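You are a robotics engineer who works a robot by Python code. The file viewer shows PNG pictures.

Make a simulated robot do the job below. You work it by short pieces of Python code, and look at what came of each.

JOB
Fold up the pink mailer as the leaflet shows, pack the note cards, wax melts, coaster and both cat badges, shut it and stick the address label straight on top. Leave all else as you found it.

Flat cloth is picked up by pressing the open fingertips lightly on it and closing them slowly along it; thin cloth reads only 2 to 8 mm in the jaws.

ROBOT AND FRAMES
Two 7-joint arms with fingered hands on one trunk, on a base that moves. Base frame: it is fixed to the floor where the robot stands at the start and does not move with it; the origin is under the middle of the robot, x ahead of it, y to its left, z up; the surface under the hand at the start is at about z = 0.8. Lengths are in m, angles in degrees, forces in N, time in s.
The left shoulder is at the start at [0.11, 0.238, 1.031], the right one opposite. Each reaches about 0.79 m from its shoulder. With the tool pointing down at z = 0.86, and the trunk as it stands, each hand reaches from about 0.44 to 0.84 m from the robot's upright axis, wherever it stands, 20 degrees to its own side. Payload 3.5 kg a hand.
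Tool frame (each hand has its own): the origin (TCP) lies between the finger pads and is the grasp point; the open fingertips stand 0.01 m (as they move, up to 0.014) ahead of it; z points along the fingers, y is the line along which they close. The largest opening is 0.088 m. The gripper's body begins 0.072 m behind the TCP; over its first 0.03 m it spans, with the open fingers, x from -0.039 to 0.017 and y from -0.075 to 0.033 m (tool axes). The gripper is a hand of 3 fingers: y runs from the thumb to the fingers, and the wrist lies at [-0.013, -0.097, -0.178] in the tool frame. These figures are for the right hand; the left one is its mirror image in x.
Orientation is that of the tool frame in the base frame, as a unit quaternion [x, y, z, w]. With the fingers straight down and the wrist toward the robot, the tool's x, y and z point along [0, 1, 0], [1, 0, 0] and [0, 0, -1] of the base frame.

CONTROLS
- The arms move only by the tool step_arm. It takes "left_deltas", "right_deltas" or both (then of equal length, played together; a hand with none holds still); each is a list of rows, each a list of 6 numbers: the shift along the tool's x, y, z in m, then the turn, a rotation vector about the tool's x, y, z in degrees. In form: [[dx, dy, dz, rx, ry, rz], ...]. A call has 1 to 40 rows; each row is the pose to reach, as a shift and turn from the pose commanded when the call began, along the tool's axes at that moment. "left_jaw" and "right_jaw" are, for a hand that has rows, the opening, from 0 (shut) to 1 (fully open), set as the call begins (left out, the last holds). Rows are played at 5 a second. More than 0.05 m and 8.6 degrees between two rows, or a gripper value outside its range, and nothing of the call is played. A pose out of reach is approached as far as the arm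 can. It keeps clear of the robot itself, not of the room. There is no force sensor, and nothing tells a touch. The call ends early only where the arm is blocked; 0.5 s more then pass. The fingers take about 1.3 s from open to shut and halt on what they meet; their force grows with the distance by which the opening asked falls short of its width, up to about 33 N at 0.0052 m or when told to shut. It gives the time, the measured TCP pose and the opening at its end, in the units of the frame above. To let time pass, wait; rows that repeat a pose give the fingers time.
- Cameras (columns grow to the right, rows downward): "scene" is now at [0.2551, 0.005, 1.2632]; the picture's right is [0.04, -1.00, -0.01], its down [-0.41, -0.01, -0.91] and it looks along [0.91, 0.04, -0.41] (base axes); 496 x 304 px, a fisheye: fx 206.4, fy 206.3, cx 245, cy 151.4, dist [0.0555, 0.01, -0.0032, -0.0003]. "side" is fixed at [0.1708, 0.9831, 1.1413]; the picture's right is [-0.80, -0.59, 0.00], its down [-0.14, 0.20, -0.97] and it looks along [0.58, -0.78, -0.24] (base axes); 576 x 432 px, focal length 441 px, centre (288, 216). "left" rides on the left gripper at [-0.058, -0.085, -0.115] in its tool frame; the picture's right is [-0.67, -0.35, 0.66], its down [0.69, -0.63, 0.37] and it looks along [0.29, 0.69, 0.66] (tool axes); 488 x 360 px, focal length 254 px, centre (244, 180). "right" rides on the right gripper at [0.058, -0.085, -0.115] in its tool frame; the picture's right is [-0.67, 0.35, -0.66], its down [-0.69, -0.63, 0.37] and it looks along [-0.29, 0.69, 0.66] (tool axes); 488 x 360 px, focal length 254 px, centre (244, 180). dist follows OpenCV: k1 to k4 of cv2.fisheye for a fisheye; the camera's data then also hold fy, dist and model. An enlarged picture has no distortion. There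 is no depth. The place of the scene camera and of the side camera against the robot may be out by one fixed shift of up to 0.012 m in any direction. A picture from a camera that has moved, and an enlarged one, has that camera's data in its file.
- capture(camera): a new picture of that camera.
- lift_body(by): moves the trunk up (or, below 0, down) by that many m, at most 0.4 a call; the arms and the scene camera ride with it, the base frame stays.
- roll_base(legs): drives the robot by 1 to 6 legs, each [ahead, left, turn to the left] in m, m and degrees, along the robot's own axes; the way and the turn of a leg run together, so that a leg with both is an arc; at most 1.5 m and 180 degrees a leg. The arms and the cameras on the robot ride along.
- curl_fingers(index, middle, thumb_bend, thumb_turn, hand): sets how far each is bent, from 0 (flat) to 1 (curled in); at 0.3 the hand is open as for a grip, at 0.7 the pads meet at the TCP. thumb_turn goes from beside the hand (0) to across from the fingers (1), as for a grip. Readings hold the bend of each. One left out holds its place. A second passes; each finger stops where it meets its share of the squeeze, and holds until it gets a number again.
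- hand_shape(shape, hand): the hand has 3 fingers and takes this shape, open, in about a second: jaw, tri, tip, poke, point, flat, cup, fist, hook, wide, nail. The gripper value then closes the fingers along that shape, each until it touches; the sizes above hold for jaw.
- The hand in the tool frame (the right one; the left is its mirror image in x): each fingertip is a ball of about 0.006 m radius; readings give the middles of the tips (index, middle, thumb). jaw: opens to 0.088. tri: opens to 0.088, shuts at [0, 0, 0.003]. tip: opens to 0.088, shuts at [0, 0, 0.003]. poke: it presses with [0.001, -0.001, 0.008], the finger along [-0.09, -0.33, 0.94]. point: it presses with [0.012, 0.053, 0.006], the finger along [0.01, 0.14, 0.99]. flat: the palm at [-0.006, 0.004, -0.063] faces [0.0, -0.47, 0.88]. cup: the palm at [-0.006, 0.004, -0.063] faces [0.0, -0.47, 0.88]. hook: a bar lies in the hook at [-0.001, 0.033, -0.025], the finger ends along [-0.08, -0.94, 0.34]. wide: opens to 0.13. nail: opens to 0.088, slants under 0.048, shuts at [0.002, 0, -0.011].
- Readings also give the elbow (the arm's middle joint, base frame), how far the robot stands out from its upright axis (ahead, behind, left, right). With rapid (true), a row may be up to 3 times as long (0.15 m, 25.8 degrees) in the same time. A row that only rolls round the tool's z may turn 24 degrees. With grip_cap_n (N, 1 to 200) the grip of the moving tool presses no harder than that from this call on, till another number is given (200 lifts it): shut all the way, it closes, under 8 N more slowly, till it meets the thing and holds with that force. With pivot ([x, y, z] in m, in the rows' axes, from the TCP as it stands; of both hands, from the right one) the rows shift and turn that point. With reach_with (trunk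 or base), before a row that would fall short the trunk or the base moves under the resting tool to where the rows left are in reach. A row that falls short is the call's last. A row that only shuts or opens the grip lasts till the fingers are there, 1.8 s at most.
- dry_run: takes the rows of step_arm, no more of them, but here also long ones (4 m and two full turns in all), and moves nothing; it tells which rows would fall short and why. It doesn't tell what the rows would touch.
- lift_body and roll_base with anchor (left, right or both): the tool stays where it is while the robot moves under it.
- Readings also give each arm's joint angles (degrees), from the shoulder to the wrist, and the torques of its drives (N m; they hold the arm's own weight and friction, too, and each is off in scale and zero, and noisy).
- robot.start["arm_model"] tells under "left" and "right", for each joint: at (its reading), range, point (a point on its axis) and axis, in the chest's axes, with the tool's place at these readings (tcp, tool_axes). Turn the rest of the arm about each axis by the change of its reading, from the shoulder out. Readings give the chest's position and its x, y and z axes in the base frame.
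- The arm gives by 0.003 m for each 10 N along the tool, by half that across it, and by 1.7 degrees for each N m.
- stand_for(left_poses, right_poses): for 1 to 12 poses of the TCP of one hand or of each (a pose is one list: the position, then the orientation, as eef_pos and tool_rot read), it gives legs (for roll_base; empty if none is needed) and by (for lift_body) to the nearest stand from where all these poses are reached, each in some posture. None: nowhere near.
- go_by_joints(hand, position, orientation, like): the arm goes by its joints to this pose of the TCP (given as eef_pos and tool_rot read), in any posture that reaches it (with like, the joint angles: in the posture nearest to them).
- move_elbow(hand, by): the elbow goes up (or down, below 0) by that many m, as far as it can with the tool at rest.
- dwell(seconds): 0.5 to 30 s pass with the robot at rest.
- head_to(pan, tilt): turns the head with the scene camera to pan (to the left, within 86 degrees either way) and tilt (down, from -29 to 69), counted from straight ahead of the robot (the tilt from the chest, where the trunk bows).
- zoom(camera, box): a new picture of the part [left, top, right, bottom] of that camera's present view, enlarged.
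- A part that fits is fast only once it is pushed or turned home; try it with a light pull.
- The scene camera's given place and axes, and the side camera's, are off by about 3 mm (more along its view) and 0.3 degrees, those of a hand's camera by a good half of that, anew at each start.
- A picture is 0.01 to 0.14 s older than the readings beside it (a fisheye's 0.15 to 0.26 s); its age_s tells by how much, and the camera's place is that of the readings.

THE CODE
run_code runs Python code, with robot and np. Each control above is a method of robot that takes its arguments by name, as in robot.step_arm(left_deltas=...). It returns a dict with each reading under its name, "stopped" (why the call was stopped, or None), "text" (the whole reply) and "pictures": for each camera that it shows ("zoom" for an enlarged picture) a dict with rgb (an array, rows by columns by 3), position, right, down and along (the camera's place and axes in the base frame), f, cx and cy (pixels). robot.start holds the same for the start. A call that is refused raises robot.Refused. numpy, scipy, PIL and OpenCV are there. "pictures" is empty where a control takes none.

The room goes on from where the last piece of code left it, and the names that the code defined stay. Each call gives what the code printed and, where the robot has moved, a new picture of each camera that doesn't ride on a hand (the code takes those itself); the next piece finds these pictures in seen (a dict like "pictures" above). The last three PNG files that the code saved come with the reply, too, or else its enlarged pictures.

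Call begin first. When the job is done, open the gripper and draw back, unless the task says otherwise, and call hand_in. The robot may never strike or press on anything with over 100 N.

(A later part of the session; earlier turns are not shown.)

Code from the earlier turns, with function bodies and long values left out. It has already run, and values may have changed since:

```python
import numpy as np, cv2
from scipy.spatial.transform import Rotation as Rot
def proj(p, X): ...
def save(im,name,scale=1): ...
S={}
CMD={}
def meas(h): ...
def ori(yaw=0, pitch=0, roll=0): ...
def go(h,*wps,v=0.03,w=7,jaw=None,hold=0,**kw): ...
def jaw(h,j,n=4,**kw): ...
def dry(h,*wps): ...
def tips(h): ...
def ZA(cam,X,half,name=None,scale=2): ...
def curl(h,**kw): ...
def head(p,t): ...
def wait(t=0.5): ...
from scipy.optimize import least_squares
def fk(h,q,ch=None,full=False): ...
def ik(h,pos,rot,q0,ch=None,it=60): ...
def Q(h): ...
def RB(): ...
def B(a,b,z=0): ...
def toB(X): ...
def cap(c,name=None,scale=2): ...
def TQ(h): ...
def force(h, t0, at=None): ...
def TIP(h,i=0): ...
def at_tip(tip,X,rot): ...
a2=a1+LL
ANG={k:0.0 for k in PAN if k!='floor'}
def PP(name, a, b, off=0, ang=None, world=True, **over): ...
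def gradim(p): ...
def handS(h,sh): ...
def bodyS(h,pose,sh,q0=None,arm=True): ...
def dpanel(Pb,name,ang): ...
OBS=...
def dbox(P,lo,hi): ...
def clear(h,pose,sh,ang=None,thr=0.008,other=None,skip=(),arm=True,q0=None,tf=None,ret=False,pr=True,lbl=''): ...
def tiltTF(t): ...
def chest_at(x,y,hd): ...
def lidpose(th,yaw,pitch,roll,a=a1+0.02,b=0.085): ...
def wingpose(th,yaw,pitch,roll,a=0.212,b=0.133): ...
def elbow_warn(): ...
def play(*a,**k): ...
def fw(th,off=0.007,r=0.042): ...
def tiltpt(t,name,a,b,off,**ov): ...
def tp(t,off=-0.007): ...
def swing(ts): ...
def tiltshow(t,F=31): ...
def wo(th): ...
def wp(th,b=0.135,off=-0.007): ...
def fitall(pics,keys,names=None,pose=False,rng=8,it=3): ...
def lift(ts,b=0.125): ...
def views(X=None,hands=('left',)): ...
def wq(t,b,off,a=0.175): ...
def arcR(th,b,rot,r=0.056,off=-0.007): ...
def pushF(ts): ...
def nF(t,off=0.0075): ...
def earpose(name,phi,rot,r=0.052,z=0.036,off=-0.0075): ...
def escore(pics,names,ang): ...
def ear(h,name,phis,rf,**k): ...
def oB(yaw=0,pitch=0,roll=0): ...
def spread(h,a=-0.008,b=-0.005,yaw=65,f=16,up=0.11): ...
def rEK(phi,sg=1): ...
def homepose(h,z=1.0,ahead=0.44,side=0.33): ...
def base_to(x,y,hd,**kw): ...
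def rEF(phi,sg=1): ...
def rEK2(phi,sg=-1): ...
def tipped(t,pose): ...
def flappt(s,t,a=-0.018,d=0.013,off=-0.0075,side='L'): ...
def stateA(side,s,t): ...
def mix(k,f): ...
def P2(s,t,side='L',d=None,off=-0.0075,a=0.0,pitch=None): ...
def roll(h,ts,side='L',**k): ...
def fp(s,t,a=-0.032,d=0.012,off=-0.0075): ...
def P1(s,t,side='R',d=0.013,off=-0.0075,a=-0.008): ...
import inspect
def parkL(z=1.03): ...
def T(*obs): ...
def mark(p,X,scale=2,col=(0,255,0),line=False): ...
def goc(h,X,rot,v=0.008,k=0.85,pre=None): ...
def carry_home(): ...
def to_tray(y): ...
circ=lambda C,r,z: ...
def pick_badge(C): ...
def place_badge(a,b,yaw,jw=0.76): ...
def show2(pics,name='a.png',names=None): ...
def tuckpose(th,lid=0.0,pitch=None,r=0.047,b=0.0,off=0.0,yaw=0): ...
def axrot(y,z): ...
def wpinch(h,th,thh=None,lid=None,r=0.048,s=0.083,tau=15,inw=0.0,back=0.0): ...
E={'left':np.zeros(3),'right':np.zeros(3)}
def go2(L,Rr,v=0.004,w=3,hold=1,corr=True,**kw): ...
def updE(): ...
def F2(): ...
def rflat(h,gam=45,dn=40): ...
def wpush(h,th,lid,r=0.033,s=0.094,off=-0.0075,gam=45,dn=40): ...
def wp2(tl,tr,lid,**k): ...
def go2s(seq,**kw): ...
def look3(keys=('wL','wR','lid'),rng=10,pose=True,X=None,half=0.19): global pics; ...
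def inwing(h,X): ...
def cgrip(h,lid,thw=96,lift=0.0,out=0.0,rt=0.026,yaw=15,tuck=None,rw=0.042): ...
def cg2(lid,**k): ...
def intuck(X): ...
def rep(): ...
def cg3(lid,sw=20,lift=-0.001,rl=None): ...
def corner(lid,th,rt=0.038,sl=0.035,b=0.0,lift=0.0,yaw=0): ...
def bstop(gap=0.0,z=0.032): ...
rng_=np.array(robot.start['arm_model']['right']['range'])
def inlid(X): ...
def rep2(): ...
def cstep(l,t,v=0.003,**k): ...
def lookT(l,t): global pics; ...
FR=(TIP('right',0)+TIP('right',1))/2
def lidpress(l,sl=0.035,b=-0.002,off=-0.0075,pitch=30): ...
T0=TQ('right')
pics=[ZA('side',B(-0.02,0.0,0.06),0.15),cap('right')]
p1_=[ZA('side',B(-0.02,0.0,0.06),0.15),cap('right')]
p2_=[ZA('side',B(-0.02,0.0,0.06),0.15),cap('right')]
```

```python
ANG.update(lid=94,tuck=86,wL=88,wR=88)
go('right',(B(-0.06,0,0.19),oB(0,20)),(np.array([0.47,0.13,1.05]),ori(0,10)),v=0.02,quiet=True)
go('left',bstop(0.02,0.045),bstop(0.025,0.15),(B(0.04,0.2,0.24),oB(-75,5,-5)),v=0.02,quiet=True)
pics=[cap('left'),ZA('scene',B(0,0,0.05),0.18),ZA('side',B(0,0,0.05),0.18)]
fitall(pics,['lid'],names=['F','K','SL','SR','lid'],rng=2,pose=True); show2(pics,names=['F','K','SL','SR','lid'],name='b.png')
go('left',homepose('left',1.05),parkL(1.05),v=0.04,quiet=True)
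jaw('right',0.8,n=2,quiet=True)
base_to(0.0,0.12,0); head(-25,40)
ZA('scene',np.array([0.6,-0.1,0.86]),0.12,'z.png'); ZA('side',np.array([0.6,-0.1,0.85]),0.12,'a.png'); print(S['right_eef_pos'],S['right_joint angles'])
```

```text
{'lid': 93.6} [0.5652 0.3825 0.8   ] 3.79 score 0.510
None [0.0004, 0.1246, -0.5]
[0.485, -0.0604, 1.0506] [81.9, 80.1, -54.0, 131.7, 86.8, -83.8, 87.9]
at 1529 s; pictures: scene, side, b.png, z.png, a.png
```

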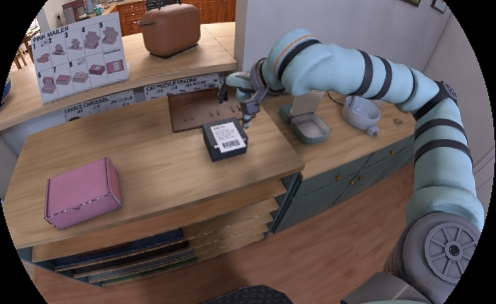

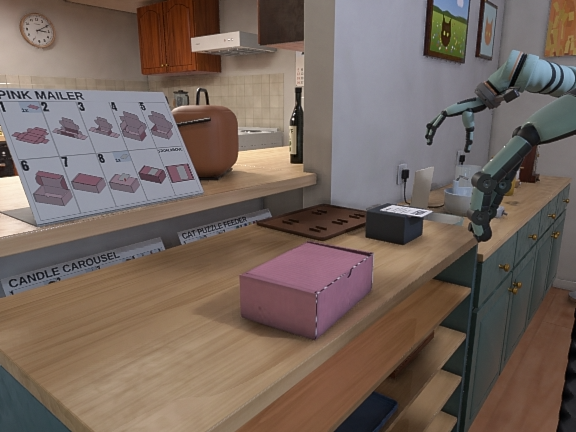

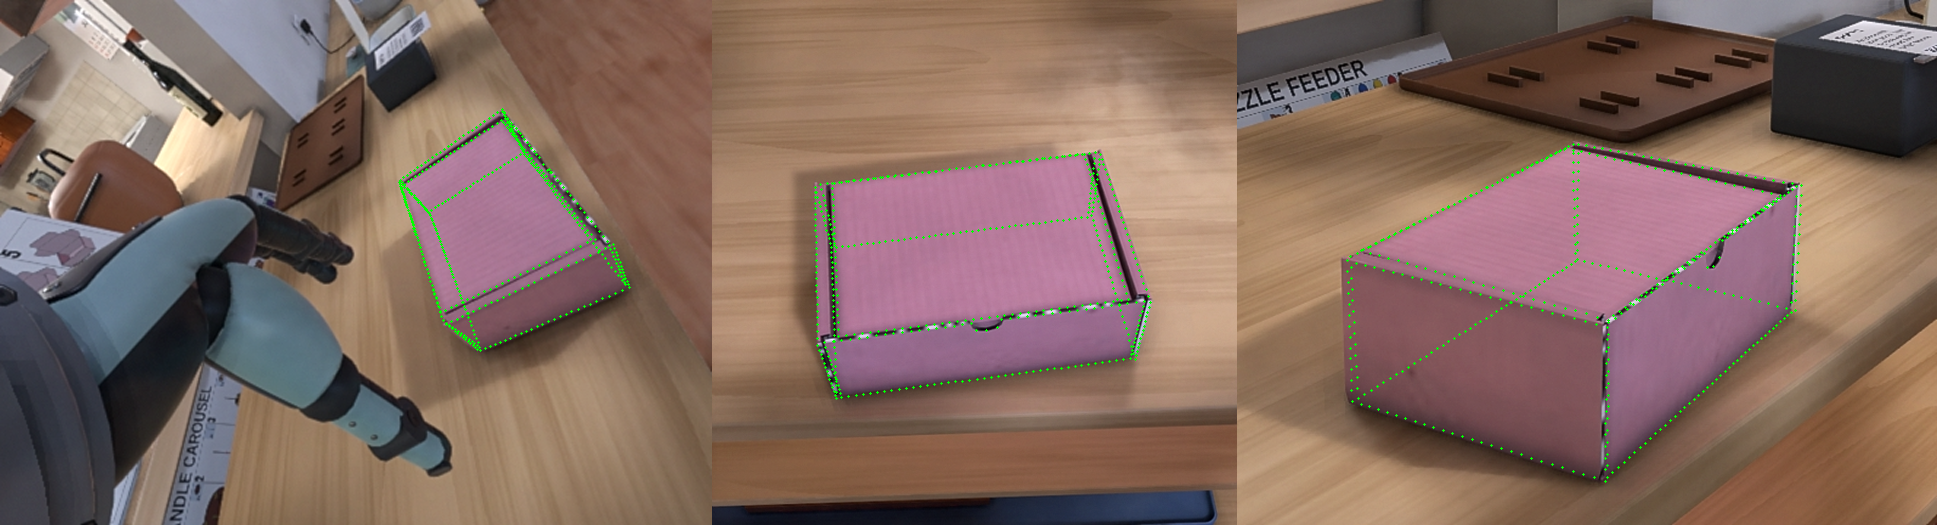

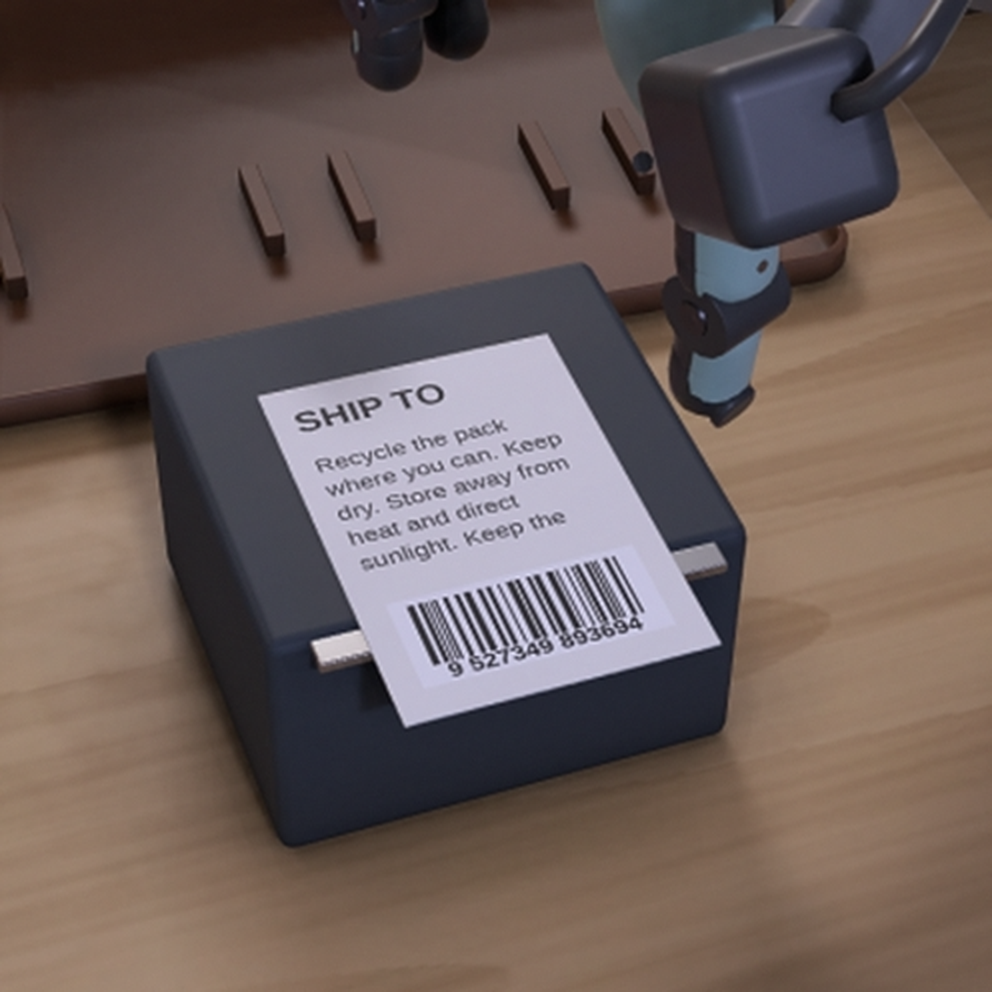

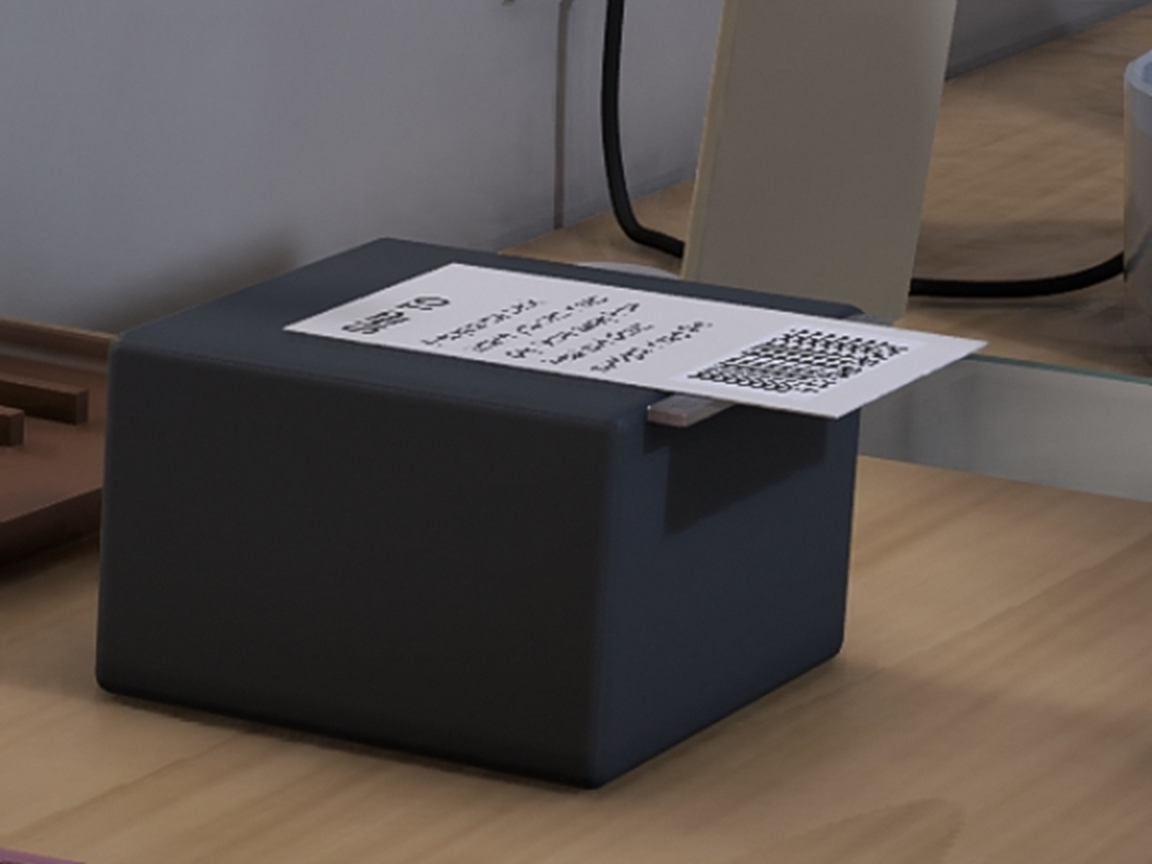

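```python
pA=ZA('scene',np.array([0.6,-0.1,0.86]),0.12); pB=ZA('side',np.array([0.6,-0.1,0.85]),0.12)
Lc={'fl':T((pA,258,396),(pB,283,329)),'fr':T((pA,549,334),(pB,454,263)),'nl':T((pA,406,727),(pB,836,417)),'nr':T((pA,721,644),(pB,988,342)),
'bar_l_front':T((pA,318,660),(pB,683,413)),'bar_l_back':T((pA,311,641),(pB,649,406)),'body_nl_top':T((pA,272,640),(pB,613,420)),'body_nl_bot':T((pA,287,846),(pB,594,788))}
for k,v in Lc.items(): print(k,np.round(v[0],4),np.round(v[1]*1000,1))
l={k:v[0] for k,v in Lc.items()}
print('len',np.linalg.norm(l['fl']-l['nl']),np.linalg.norm(l['fr']-l['nr']),'wid',np.linalg.norm(l['fl']-l['fr']),np.linalg.norm(l['nl']-l['nr']))
d=l['fl']+l['fr']-l['nl']-l['nr']; print('yaw',np.degrees(np.arctan2(d[1],d[0])))
z=ZA('scene',np.array([1.03,0.27,0.975]),0.06,'z.png')
```

```text
fl [ 0.6426 -0.0523  0.8753] [0.3 0.3]
fr [ 0.6392 -0.1283  0.8753] [0.1 0.1]
nl [ 0.5289 -0.0474  0.8752] [0.1 0.1]
nr [ 0.5257 -0.1228  0.8755] [0. 0.]
bar_l_front [ 0.5545 -0.0364  0.8748] [0.6 0.6]
bar_l_back [ 0.561  -0.0369  0.8748] [0.2 0.2]
body_nl_top [ 0.5652 -0.0292  0.8733] [0.7 0.7]
body_nl_bot [ 0.5636 -0.0284  0.8013] [0.4 0.4]
len 0.11382065432175195 0.11365440502688148 wid 0.07606303626774807 0.07548737709508116
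yaw -2.614763761048415
at 1529 s; pictures: z.png
```

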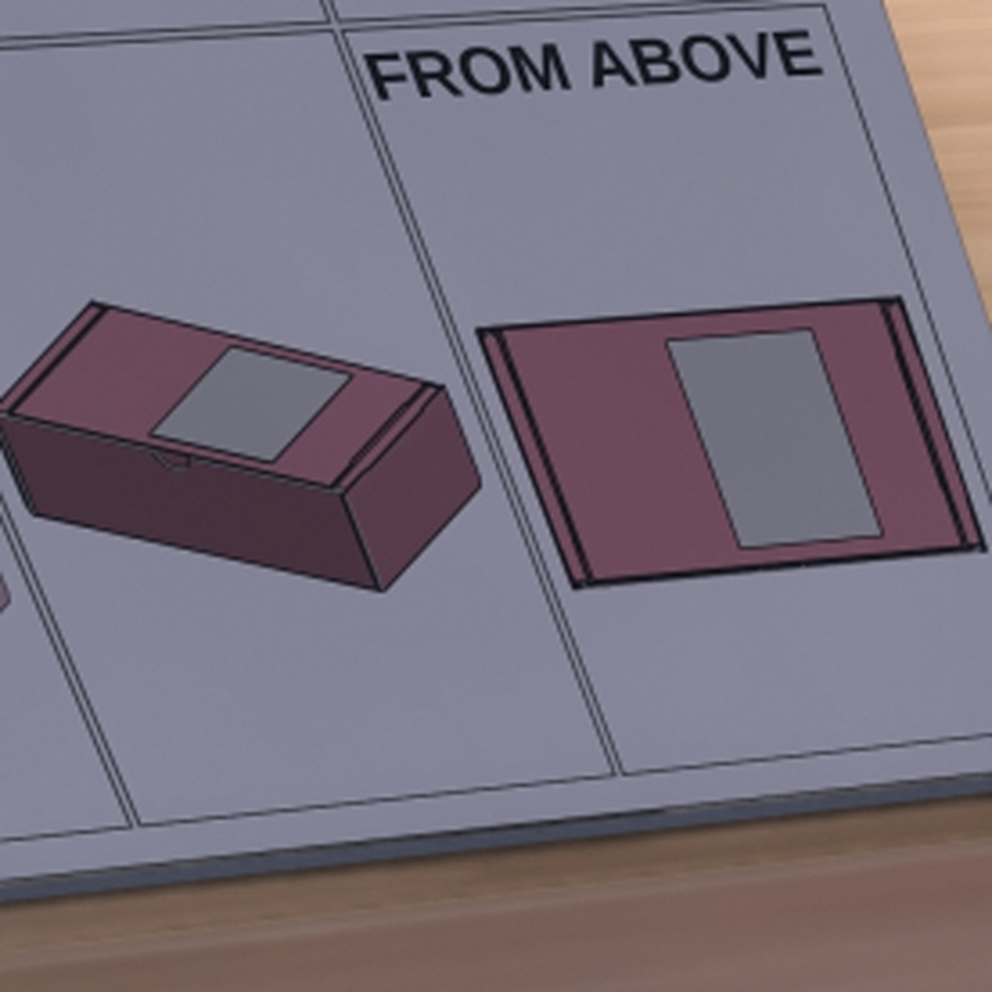

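```python
OBS['disp']=((0.56,-0.15,0.8),(0.69,-0.025,0.875))
LY=-2.6; ul=np.array([np.cos(np.radians(LY)),np.sin(np.radians(LY)),0]); NE=(l['nl']+l['nr'])/2; NE[2]=0.8753
PT=np.array([0,0,0.003])
def lgrasp(pitch=78,back=0.0,d=0.011,up=0.0): return at_tip(PT,NE+ul*(d-back)+[0,0,up],ori(LY,pitch))
for pit in (70,78,85): print(pit); clear('right',lgrasp(pit),0.3,thr=0.04,arm=False)
def lplace(tilt=12,up=0.0,pitch=None):
    far=B(0.060,-0.022,0.0748+up); t=np.radians(tilt)
    return at_tip(PT,far+RB().apply([-0.103*np.cos(t),0,0.103*np.sin(t)]),oB(0,90-tilt if pitch is None else pitch))
for tl in (10,12,15,18): print(tl); clear('right',lplace(tl),'shut',thr=0.02,arm=False)
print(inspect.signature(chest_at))
aslist=lambda p: list(p[0])+list(p[1].as_quat())
print(robot.stand_for(right_poses=[aslist(lgrasp(78,0.06)),aslist(lgrasp(78)),aslist(lgrasp(78,0.1,up=0.08))])['text'])
PLF=at_tip(np.array([0.002,0.0,0.003]),B(0.045,-0.022,0.082),oB(-55,10))
print(robot.stand_for(right_poses=[aslist(lplace(14)),aslist(lplace(14,0.06))],left_poses=[aslist(PLF)])['text'])
```

```text
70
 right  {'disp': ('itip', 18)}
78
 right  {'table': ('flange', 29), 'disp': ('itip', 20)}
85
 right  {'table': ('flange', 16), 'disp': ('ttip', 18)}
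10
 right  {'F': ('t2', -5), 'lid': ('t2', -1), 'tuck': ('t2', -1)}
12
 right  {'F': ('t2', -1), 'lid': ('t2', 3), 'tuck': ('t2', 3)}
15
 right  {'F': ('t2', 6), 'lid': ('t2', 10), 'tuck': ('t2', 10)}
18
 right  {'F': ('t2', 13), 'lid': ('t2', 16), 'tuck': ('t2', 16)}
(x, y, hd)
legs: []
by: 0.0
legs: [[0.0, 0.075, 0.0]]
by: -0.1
at 1529 s; pictures: scene, side
```

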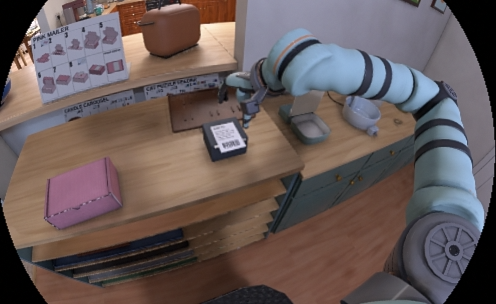

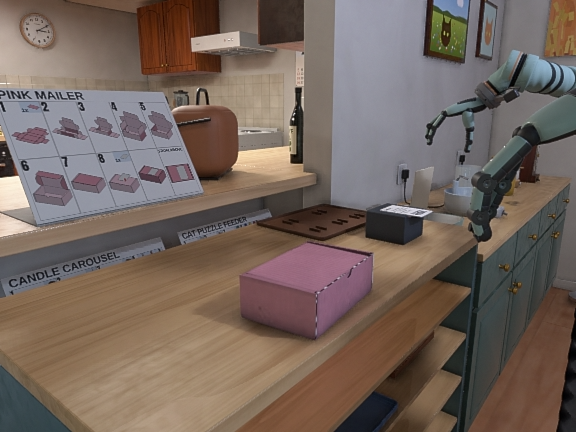

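```python
def best(h,poses,ch,seeds,it=120):
    out=[]
    for q in seeds:
        q=np.array(q,float); qs=[]
        for p in poses:
            q,e=ik(h,*p,q,ch=ch,it=it)[:2]; q=np.array(q)
            if np.linalg.norm(fk(h,q,ch)[0]-p[0])>0.002: break
            qs.append(q)
        else:
            qs=np.array(qs); out.append((np.minimum(qs-rng_[:,0],rng_[:,1]-qs).min(),qs[-1]))
    return max(out,key=lambda o:o[0]) if out else None
sd=[Q('right'),[60,25,-70,110,20,-100,110],[40,30,-50,100,0,-90,90],[70,40,-80,100,-20,-60,120]]
for x,y in ((-0.05,0.12),(-0.12,0.12),(-0.12,0.05),(-0.18,0.1)):
    r=best('right',[lgrasp(78,0.08),lgrasp(78),lgrasp(78,0.1,up=0.08)],chest_at(x,y,0),sd); print('grasp',x,y,None if r is None else (round(r[0]),np.round(r[1])))
sl=[Q('left'),[123,84,-113,94,-43,53,112],[90,50,-70,80,60,-60,100]]
for x,y,hd in ((-0.03,0.40,0),(-0.03,0.40,-10),(-0.06,0.35,0),(-0.06,0.45,-15),(-0.08,0.40,-10),(0,0.45,-10)):
    ch=chest_at(x,y,hd); r=best('right',[lplace(15,0.06),lplace(15)],ch,sd); q=best('left',[PLF],ch,sl)
    print('place',x,y,hd,None if r is None else (round(r[0]),np.round(r[1])),None if q is None else (round(q[0]),np.round(q[1])))
```

```text
grasp -0.05 0.12 (19, array([ 22.,  51., -51., 125., -53., -83., 125.]))
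grasp -0.12 0.12 (23, array([ 30.,  48., -48., 113., -52., -76., 127.]))
grasp -0.12 0.05 (28, array([ 36.,  37., -54., 110., -50., -81., 121.]))
grasp -0.18 0.1 (15, array([ 39.,  41., -49., 100., -52., -71., 128.]))
place -0.03 0.4 0 (37, array([ 40.,  27., -63.,  97., -53., -81., 126.])) (54, array([ 92.,  31., -86.,  65.,  99., -33.,  11.]))
place -0.03 0.4 -10 (40, array([ 47.,  17., -68.,  88., -55., -76., 128.])) (60, array([ 88.,  48., -87.,  81.,  85., -31.,  29.]))
place -0.06 0.35 0 (41, array([ 47.,  18., -64.,  85., -52., -81., 128.])) (54, array([ 87.,  33., -79.,  58., 110., -38.,  -5.]))
place -0.06 0.45 -15 (38, array([ 51.,  17., -66.,  80., -60., -66., 134.])) (62, array([ 88.,  45., -85.,  73.,  87., -33.,  27.]))
place -0.08 0.4 -10 (37, array([ 53.,  14., -66.,  76., -57., -71., 133.])) (61, array([ 86.,  41., -81.,  63., 103., -35.,   5.]))
place 0 0.45 -10 (35, array([ 41.,  26., -66.,  99., -57., -74., 127.])) (60, array([ 89.,  43., -86.,  84.,  73., -36.,  45.]))
at 1529 s; pictures: none, as the robot has not moved
```

```python
base_to(-0.12,0.05,0); head(-15,35)
jaw('right',0.35,n=3,quiet=True,grip_cap_n=12)
W=[(np.array([0.44,-0.10,1.0]),ori(0,40)),lgrasp(78,0.07,up=0.05),lgrasp(78,0.05)]
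dry('right',*W,lgrasp(78),lgrasp(78,0.11,up=0.08))
go('right',*W,v=0.025,w=5,hold=2); print(S['right_elbow'],S['right_joint angles'])
pa=cap('right'); pb=ZA('side',NE,0.11)
X=[l[k] for k in ('fl','fr','nl','nr')]+list(tips('right'))
save(np.hstack([mark(pa,X,2)[:720],mark(pb,X,720/432)[:720]]),'a.png')
```

```text
None [-0.1184, 0.0484, 0.0]
every row is in reach
right fingertips at the last pose, as now bent (base frame): [[0.434, -0.075, 0.976], [0.432, -0.089, 0.976], [0.424, -0.079, 0.934]]
right [ 0.4865 -0.0822  0.8768] err mm [1.1 1.  0.9] deg 0.3 open 0.0298
[0.1686, -0.3089, 0.9531] [53.3, 37.0, -79.2, 87.1, -36.0, -100.3, 151.0]
at 1538 s; pictures: scene, side, a.png
```

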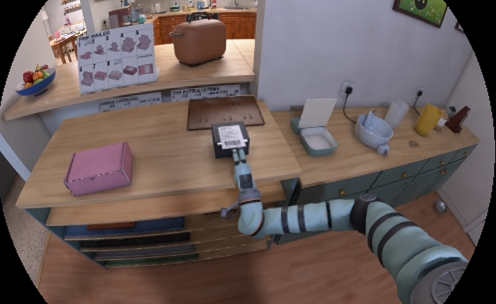

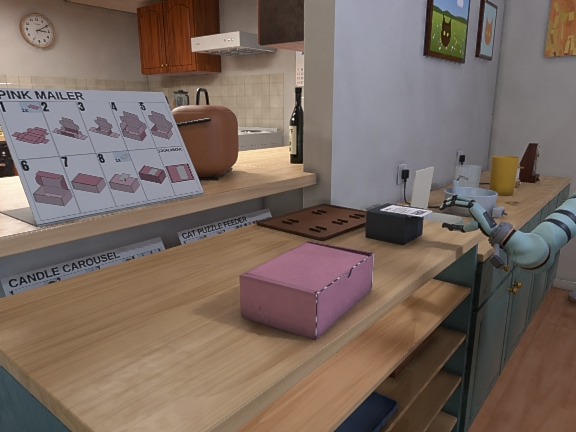

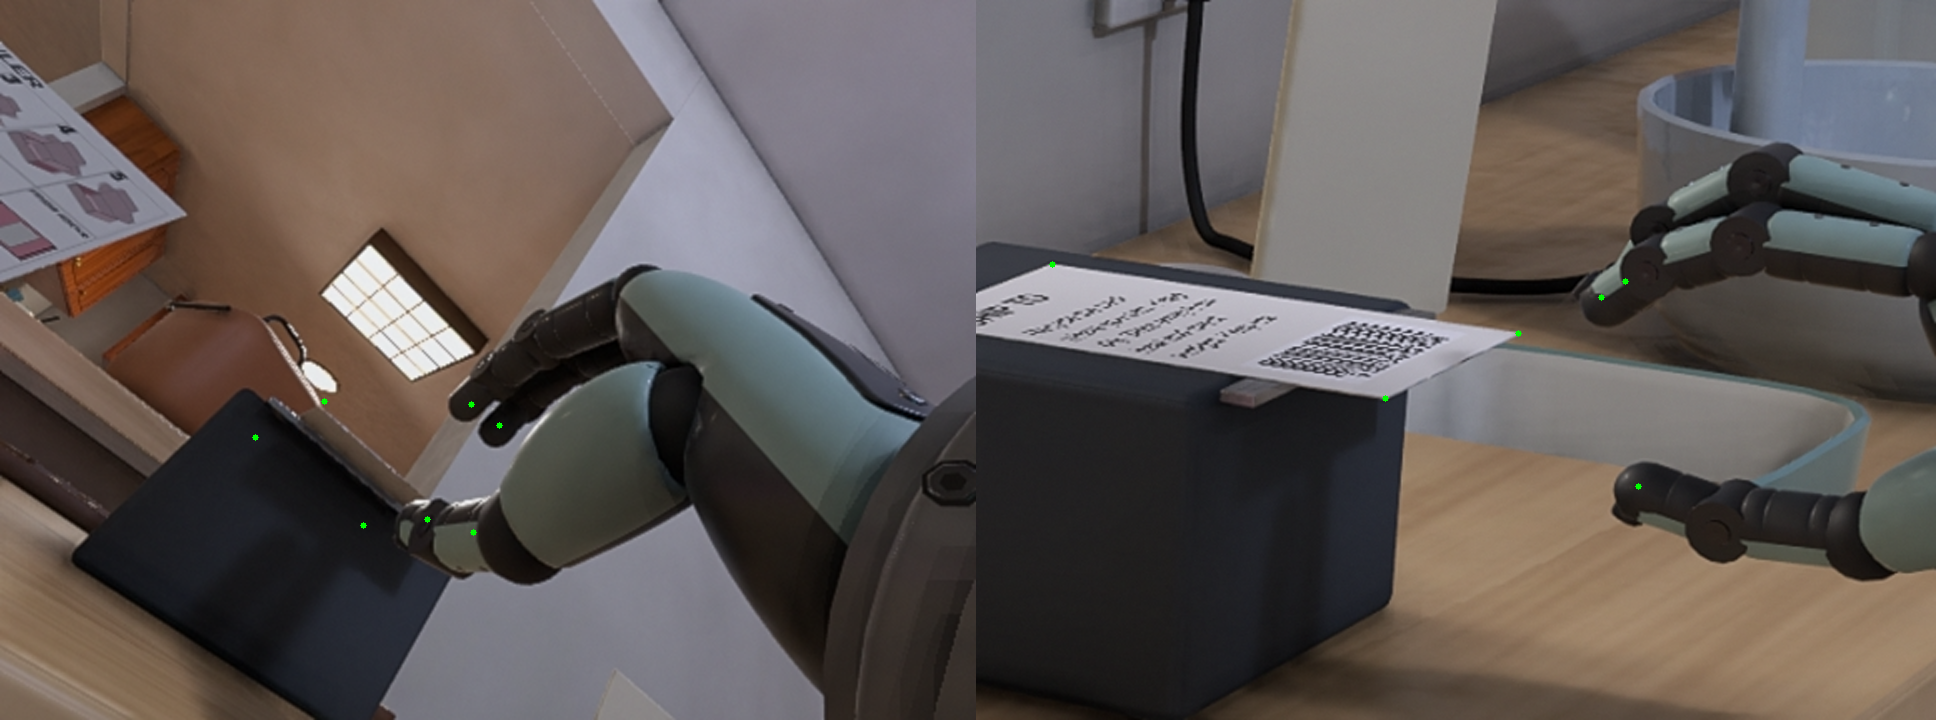

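```python
goc('right',*lgrasp(80,0.02),v=0.008); goc('right',*lgrasp(80,0.0,d=0.012),v=0.004)
jaw('right',0.10,n=5); print(np.round(tips('right'),4))
pa=cap('right'); pb=ZA('side',NE,0.08); pc=ZA('scene',NE,0.08)
X=[l[k] for k in ('fl','fr','nl','nr')]
save(np.hstack([mark(p,X,520/p['rgb'].shape[0])[:519] for p in (pa,pb,pc)]),'a.png')
```

```text
right off mm [-0.5  2.   0.5] cmd-X [ 0.1 -1.1 -1.2]
right off mm [ 0.6 -0.6 -0.4] cmd-X [ 0.5 -2.6 -1.4]
right [ 0.5368 -0.0862  0.8753] err mm [0.  1.9 0.9] deg 0.3 open 0.0102
[[ 0.5421 -0.0815  0.8858]
 [ 0.541  -0.0953  0.8848]
 [ 0.5365 -0.0862  0.8638]]
at 1544 s; pictures: scene, side, a.png
```

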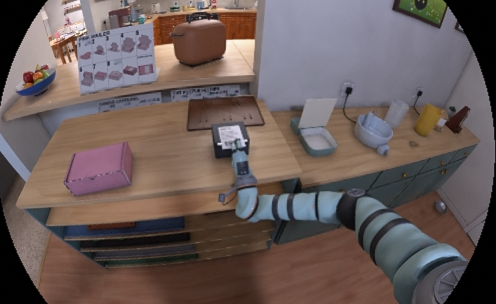

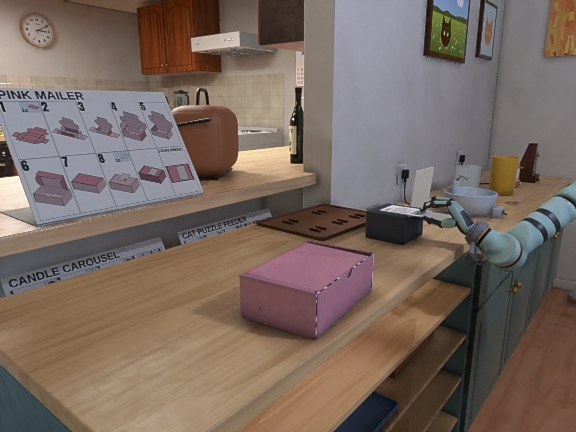

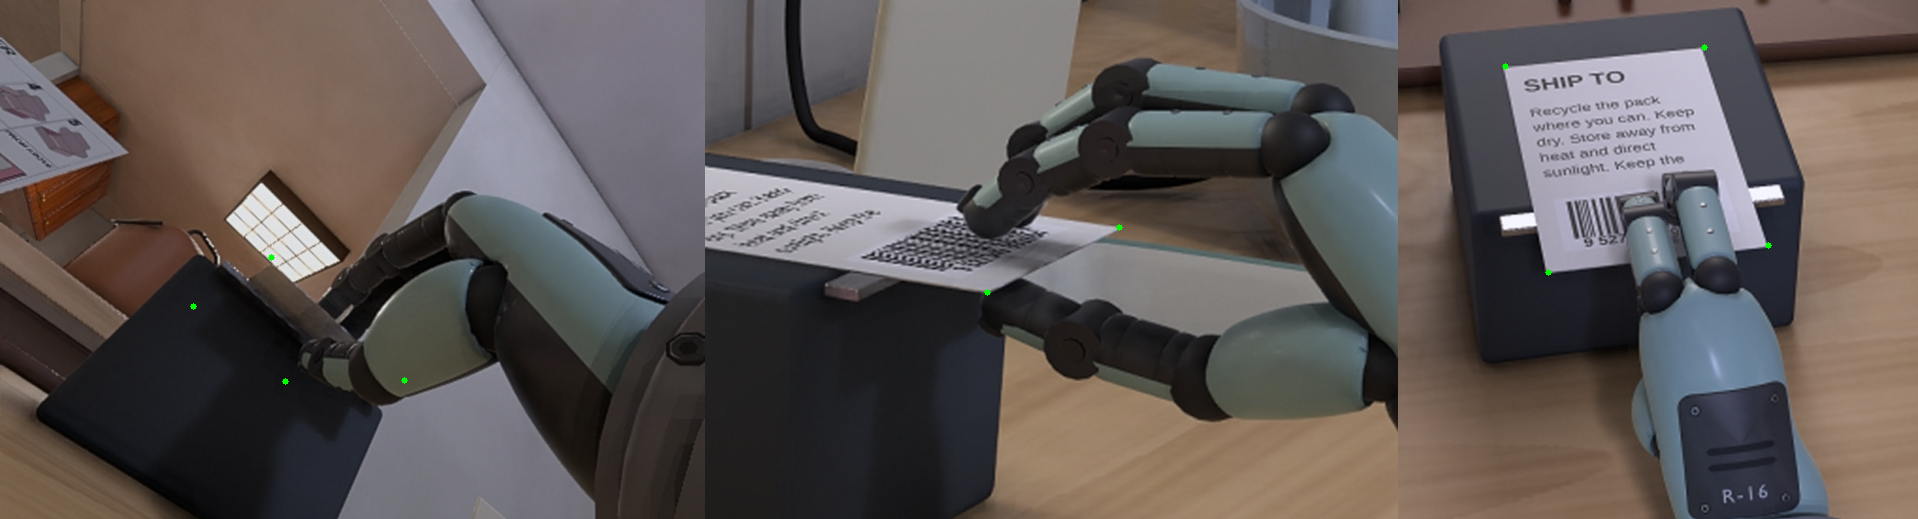

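```python
T0=TQ('right')
jaw('right',0,n=7,grip_cap_n=12); print(np.round(tips('right'),4),np.round(force('right',T0),1))
def lookL(X=None,half=0.09,name='a.png'):
    global pa,pb,pc
    X=meas('right')[0]+ul*0.045 if X is None else X
    pa=cap('right'); pb=ZA('side',X,half); pc=ZA('scene',X,half)
    M=[l[k] for k in ('fl','fr','nl','nr')]
    save(np.hstack([mark(p,M,520/p['rgb'].shape[0])[:519] for p in (pa,pb,pc)]),name)
lookL(name='b.png')
P,Rr=CMD['right']; go('right',(P-ul*0.012+[0,0,0.002],Rr),v=0.002,hold=2); print(np.round(force('right',T0),1))
lookL()
```

```text
right [ 0.5371 -0.0864  0.8758] err mm [0.3 1.7 1.4] deg 0.1 open 0.0
[[ 0.5414 -0.0812  0.8791]
 [ 0.541  -0.0954  0.8802]
 [ 0.5385 -0.0863  0.8716]] [ 1.8 -0.7  2.9]
right [ 0.525  -0.0865  0.8766] err mm [0.2 1.1 0.2] deg 0.2 open 0.0
[0.9 0.3 0.2]
at 1548 s; pictures: scene, side, b.png, a.png
```

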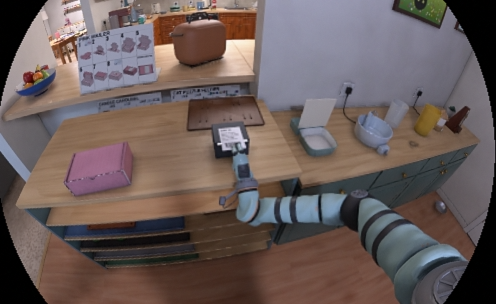

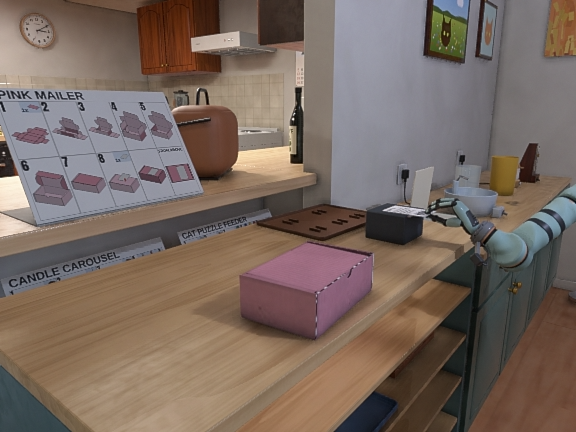

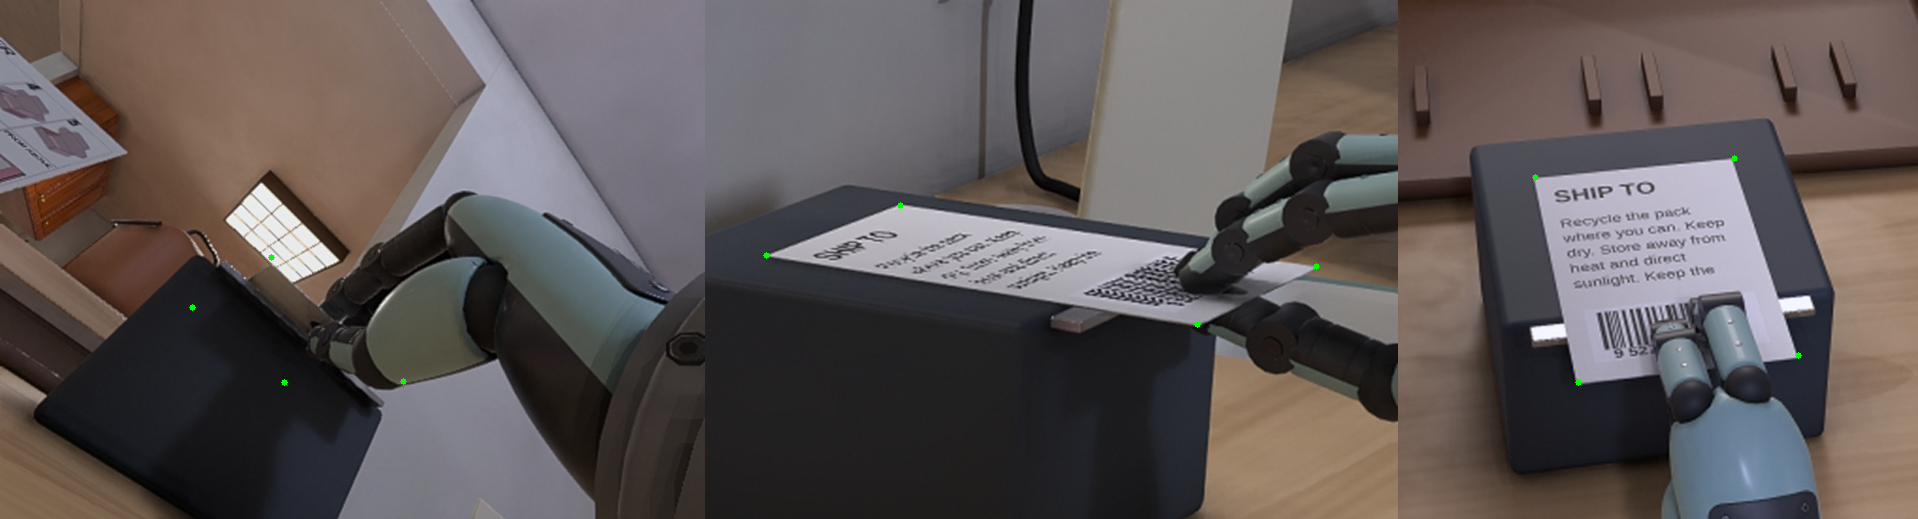

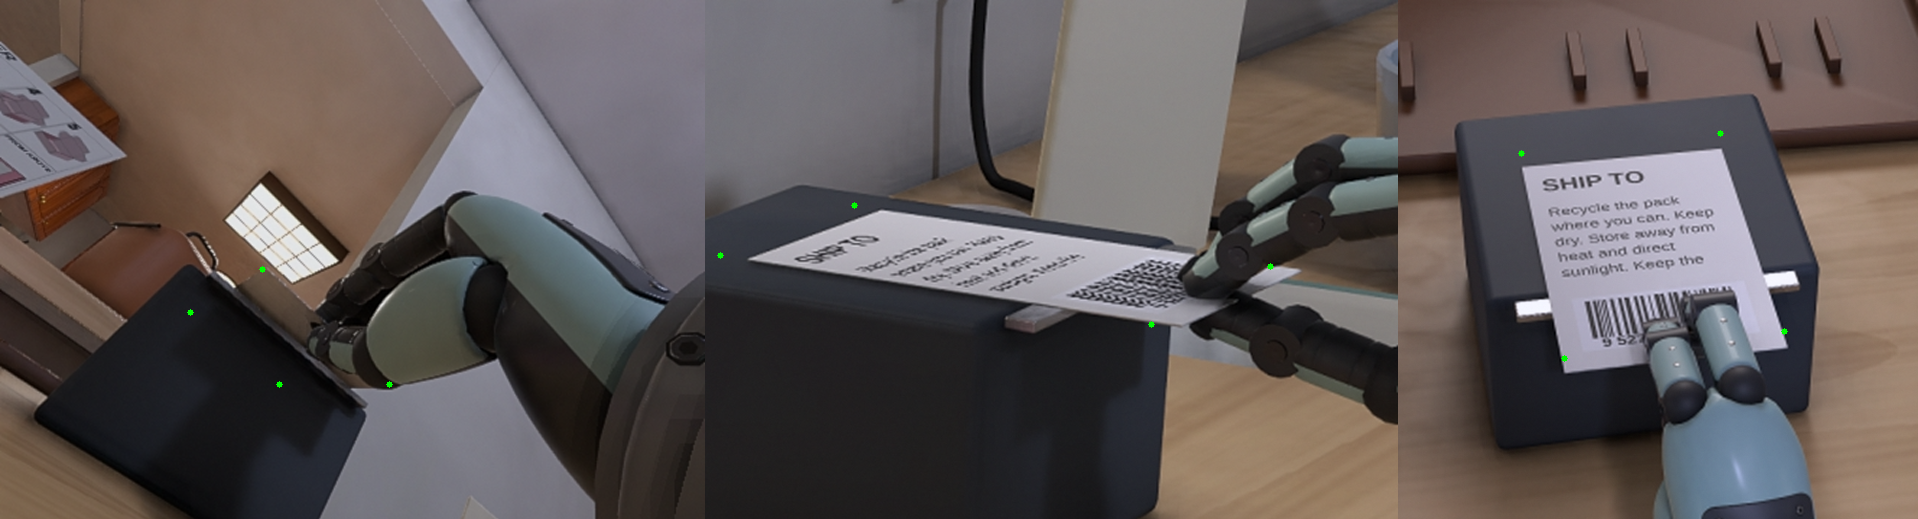

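```python
P,Rr=CMD['right']; go('right',(P+[-0.003,0,0.015],Rr),(P+[-0.01,0,0.05],Rr),v=0.004,hold=3)
lookL()
save(mark(pb,[],2),'b.png'); save(mark(pc,[],2),'c.png')
```

```text
right [ 0.5147 -0.0863  0.9266] err mm [-0.1  1.3  0.2] deg 0.3 open 0.0
at 1551 s; pictures: scene, side, a.png, b.png, c.png
```

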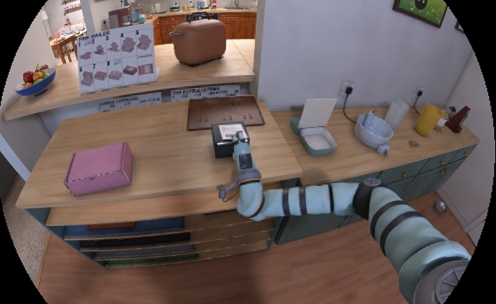

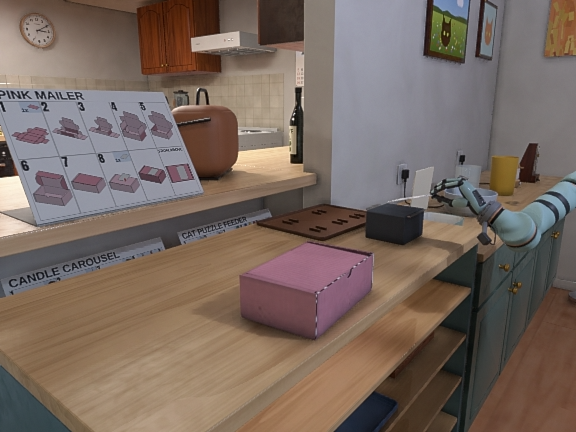

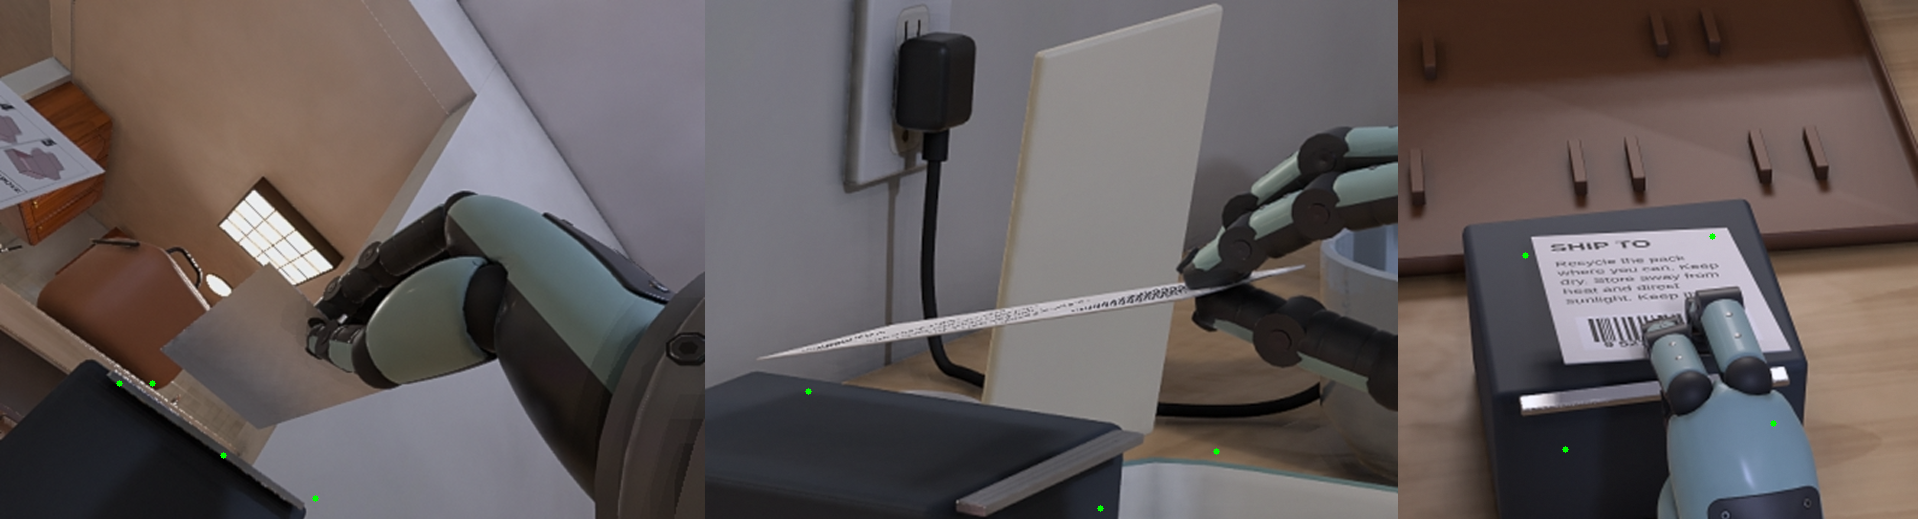

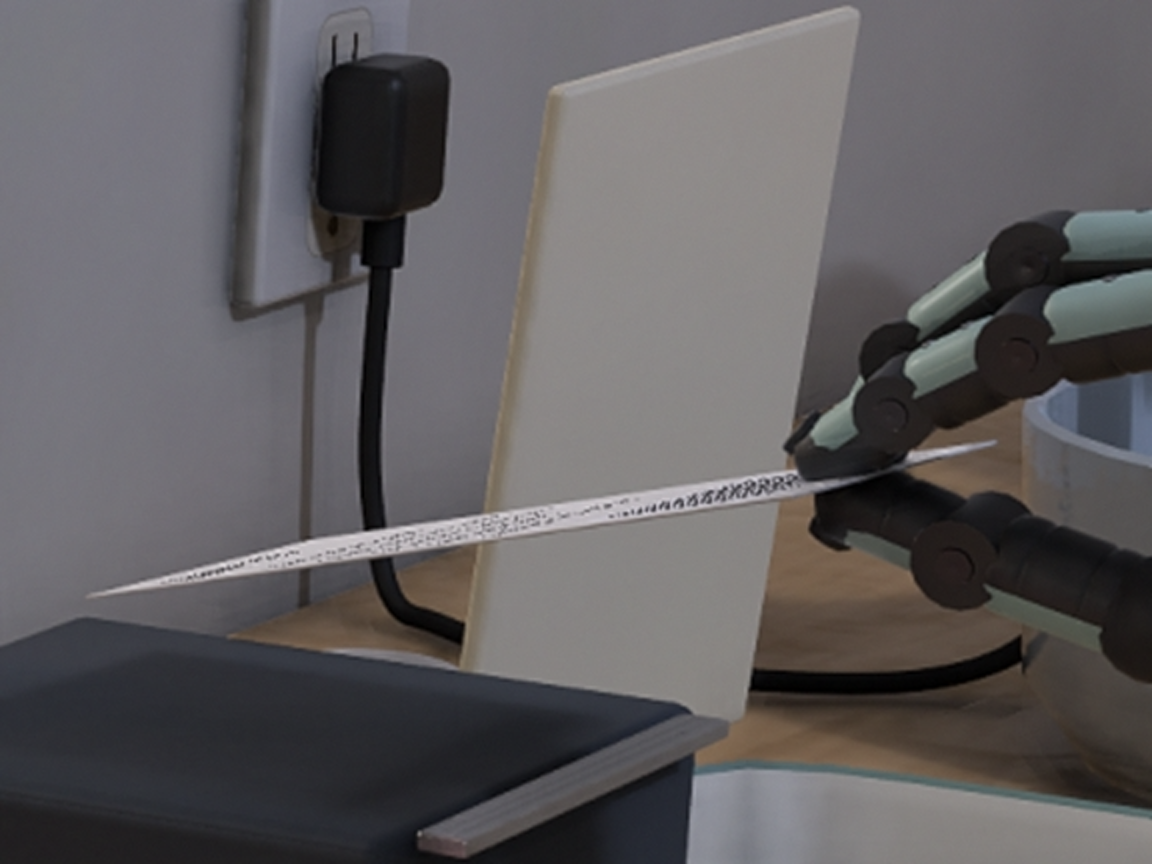

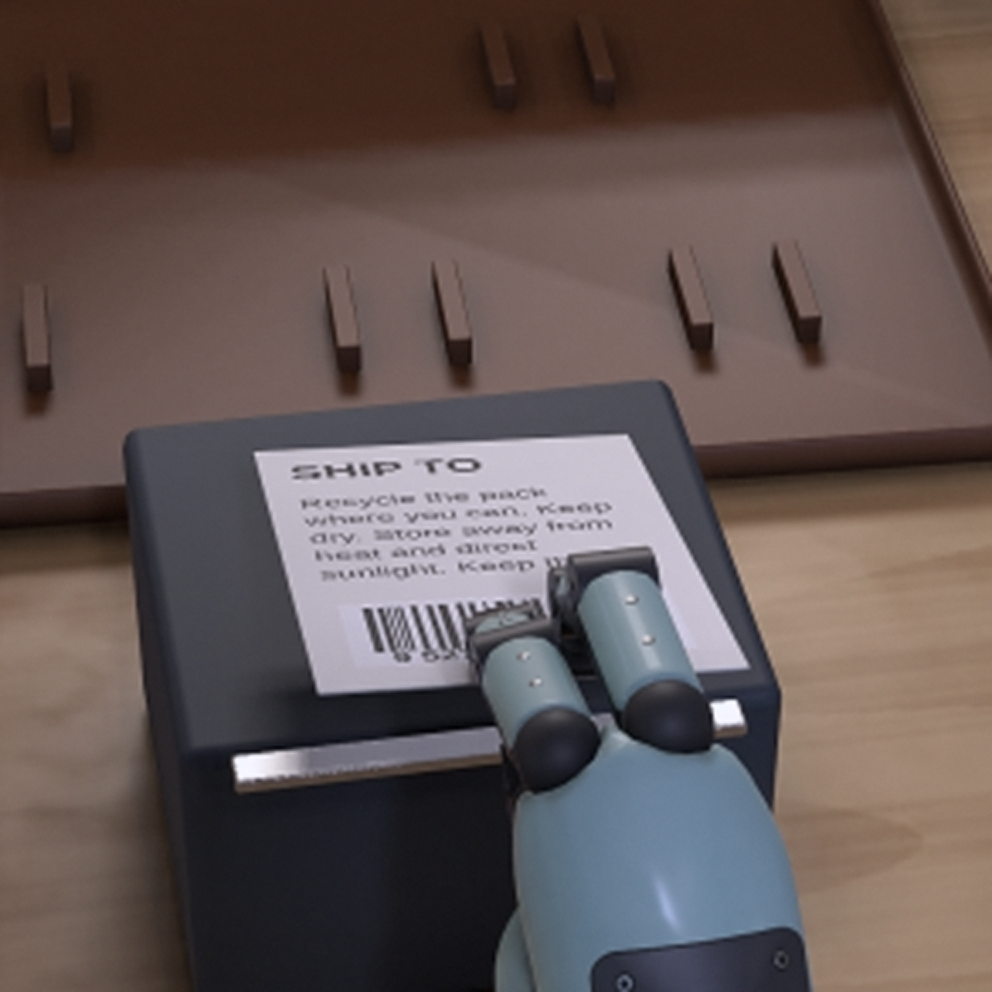

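```python
LC={'fl':[0.057,0.038,0],'fr':[0.057,-0.038,0],'nl':[-0.057,0.038,0],'nr':[-0.057,-0.038,0]}
def fitlabel(obs,X0,R0_):
    def res(x):
        Rr=Rot.from_rotvec(x[3:])*R0_; out=[]
        for p,k,u,v in obs:
            uv=np.ravel(proj(p,X0+x[:3]+Rr.apply(LC[k]))); dist=np.linalg.norm(X0-np.array(p['position']))
            out+=list((uv-[u,v])/p['f']*dist*1000)
        return out
    s=least_squares(res,np.zeros(6)); X=X0+s.x[:3]; Rr=Rot.from_rotvec(s.x[3:])*R0_
    print('res mm',np.round(s.fun,1)); return X,Rr
h2=lambda u,v,s=2:((u+0.5)/s-0.5,(v+0.5)/s-0.5)
obs=[(pc,'fl',*h2(254,451)),(pc,'fr',*h2(628,434)),(pc,'nl',*h2(317,695)),(pc,'nr',*h2(750,668)),(pb,'fl',*h2(85,597)),(pb,'nr',*h2(998,442)),
     (pa,'nl',*h2(269,264,520/360)),(pa,'fl',*h2(160,350,520/360)),(pa,'fr',*h2(260,428,520/360))]
XL_,RL_=fitlabel(obs,meas('right')[0]+[0.045,0,-0.017],Rot.from_euler('y',20,degrees=True))
print(np.round(XL_,4),'yaw,pitch,roll',np.round(RL_.as_euler('ZYX',degrees=True),1))
Pm,Rm=meas('right'); LH=(Rm.inv().apply(XL_-Pm),Rm.inv()*RL_); print(np.round(LH[0],4))
print('pinch in label frame',np.round([RL_.inv().apply(t-XL_) for t in tips('right')],4))
```

```text
res mm [ 1.   0.1  0.9 -0.7  1.4  0.5  1.  -0.1 -0.3  0.7 -0.6  0.7 -0.9 -2.
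 -0.3 -0.8 -0.5 -0. ]
[ 0.5652 -0.0881  0.9119] yaw,pitch,roll [-3.4 14.8  1.9]
[ 0.0002 -0.0057  0.0523]
pinch in label frame [[-0.0501  0.0052  0.006 ]
 [-0.0498 -0.0084  0.0051]
 [-0.0506 -0.0009 -0.0023]]
at 1551 s; pictures: none, as the robot has not moved
```

```python
P,Rr=CMD['right']; go('right',(P+[-0.03,0,0.05],Rr),v=0.008,hold=1)
base_to(-0.03,0.40,-6); head(0,42)
print(S['right_eef_pos'],S['right_elbow'])
jaw('left',0.0,n=3,quiet=True,grip_cap_n=8)
go('left',homepose('left',1.08,0.46,0.28),(B(0.02,0.2,0.17),oB(-70,10)),v=0.035,quiet=True)
pics=[cap('left'),ZA('scene',B(0,0,0.05),0.18),ZA('side',B(0,0,0.05),0.18)]
fitall(pics,['lid'],names=['F','K','SL','SR','lid'],rng=1,pose=True); show2(pics,names=['F','K','SL','SR','lid'])
lookL(name='b.png')
```

```text
right [ 0.4855 -0.0857  0.9769] err mm [0.7 1.9 0.5] deg 0.3 open 0.0
None [-0.0283, 0.401, -6.1]
[0.557, 0.2052, 0.9769] [0.2269, -0.0177, 1.003]
{'lid': 93.5} [0.5657 0.3823 0.8   ] 3.86 score 0.420
at 1567 s; pictures: scene, side, a.png, b.png
```

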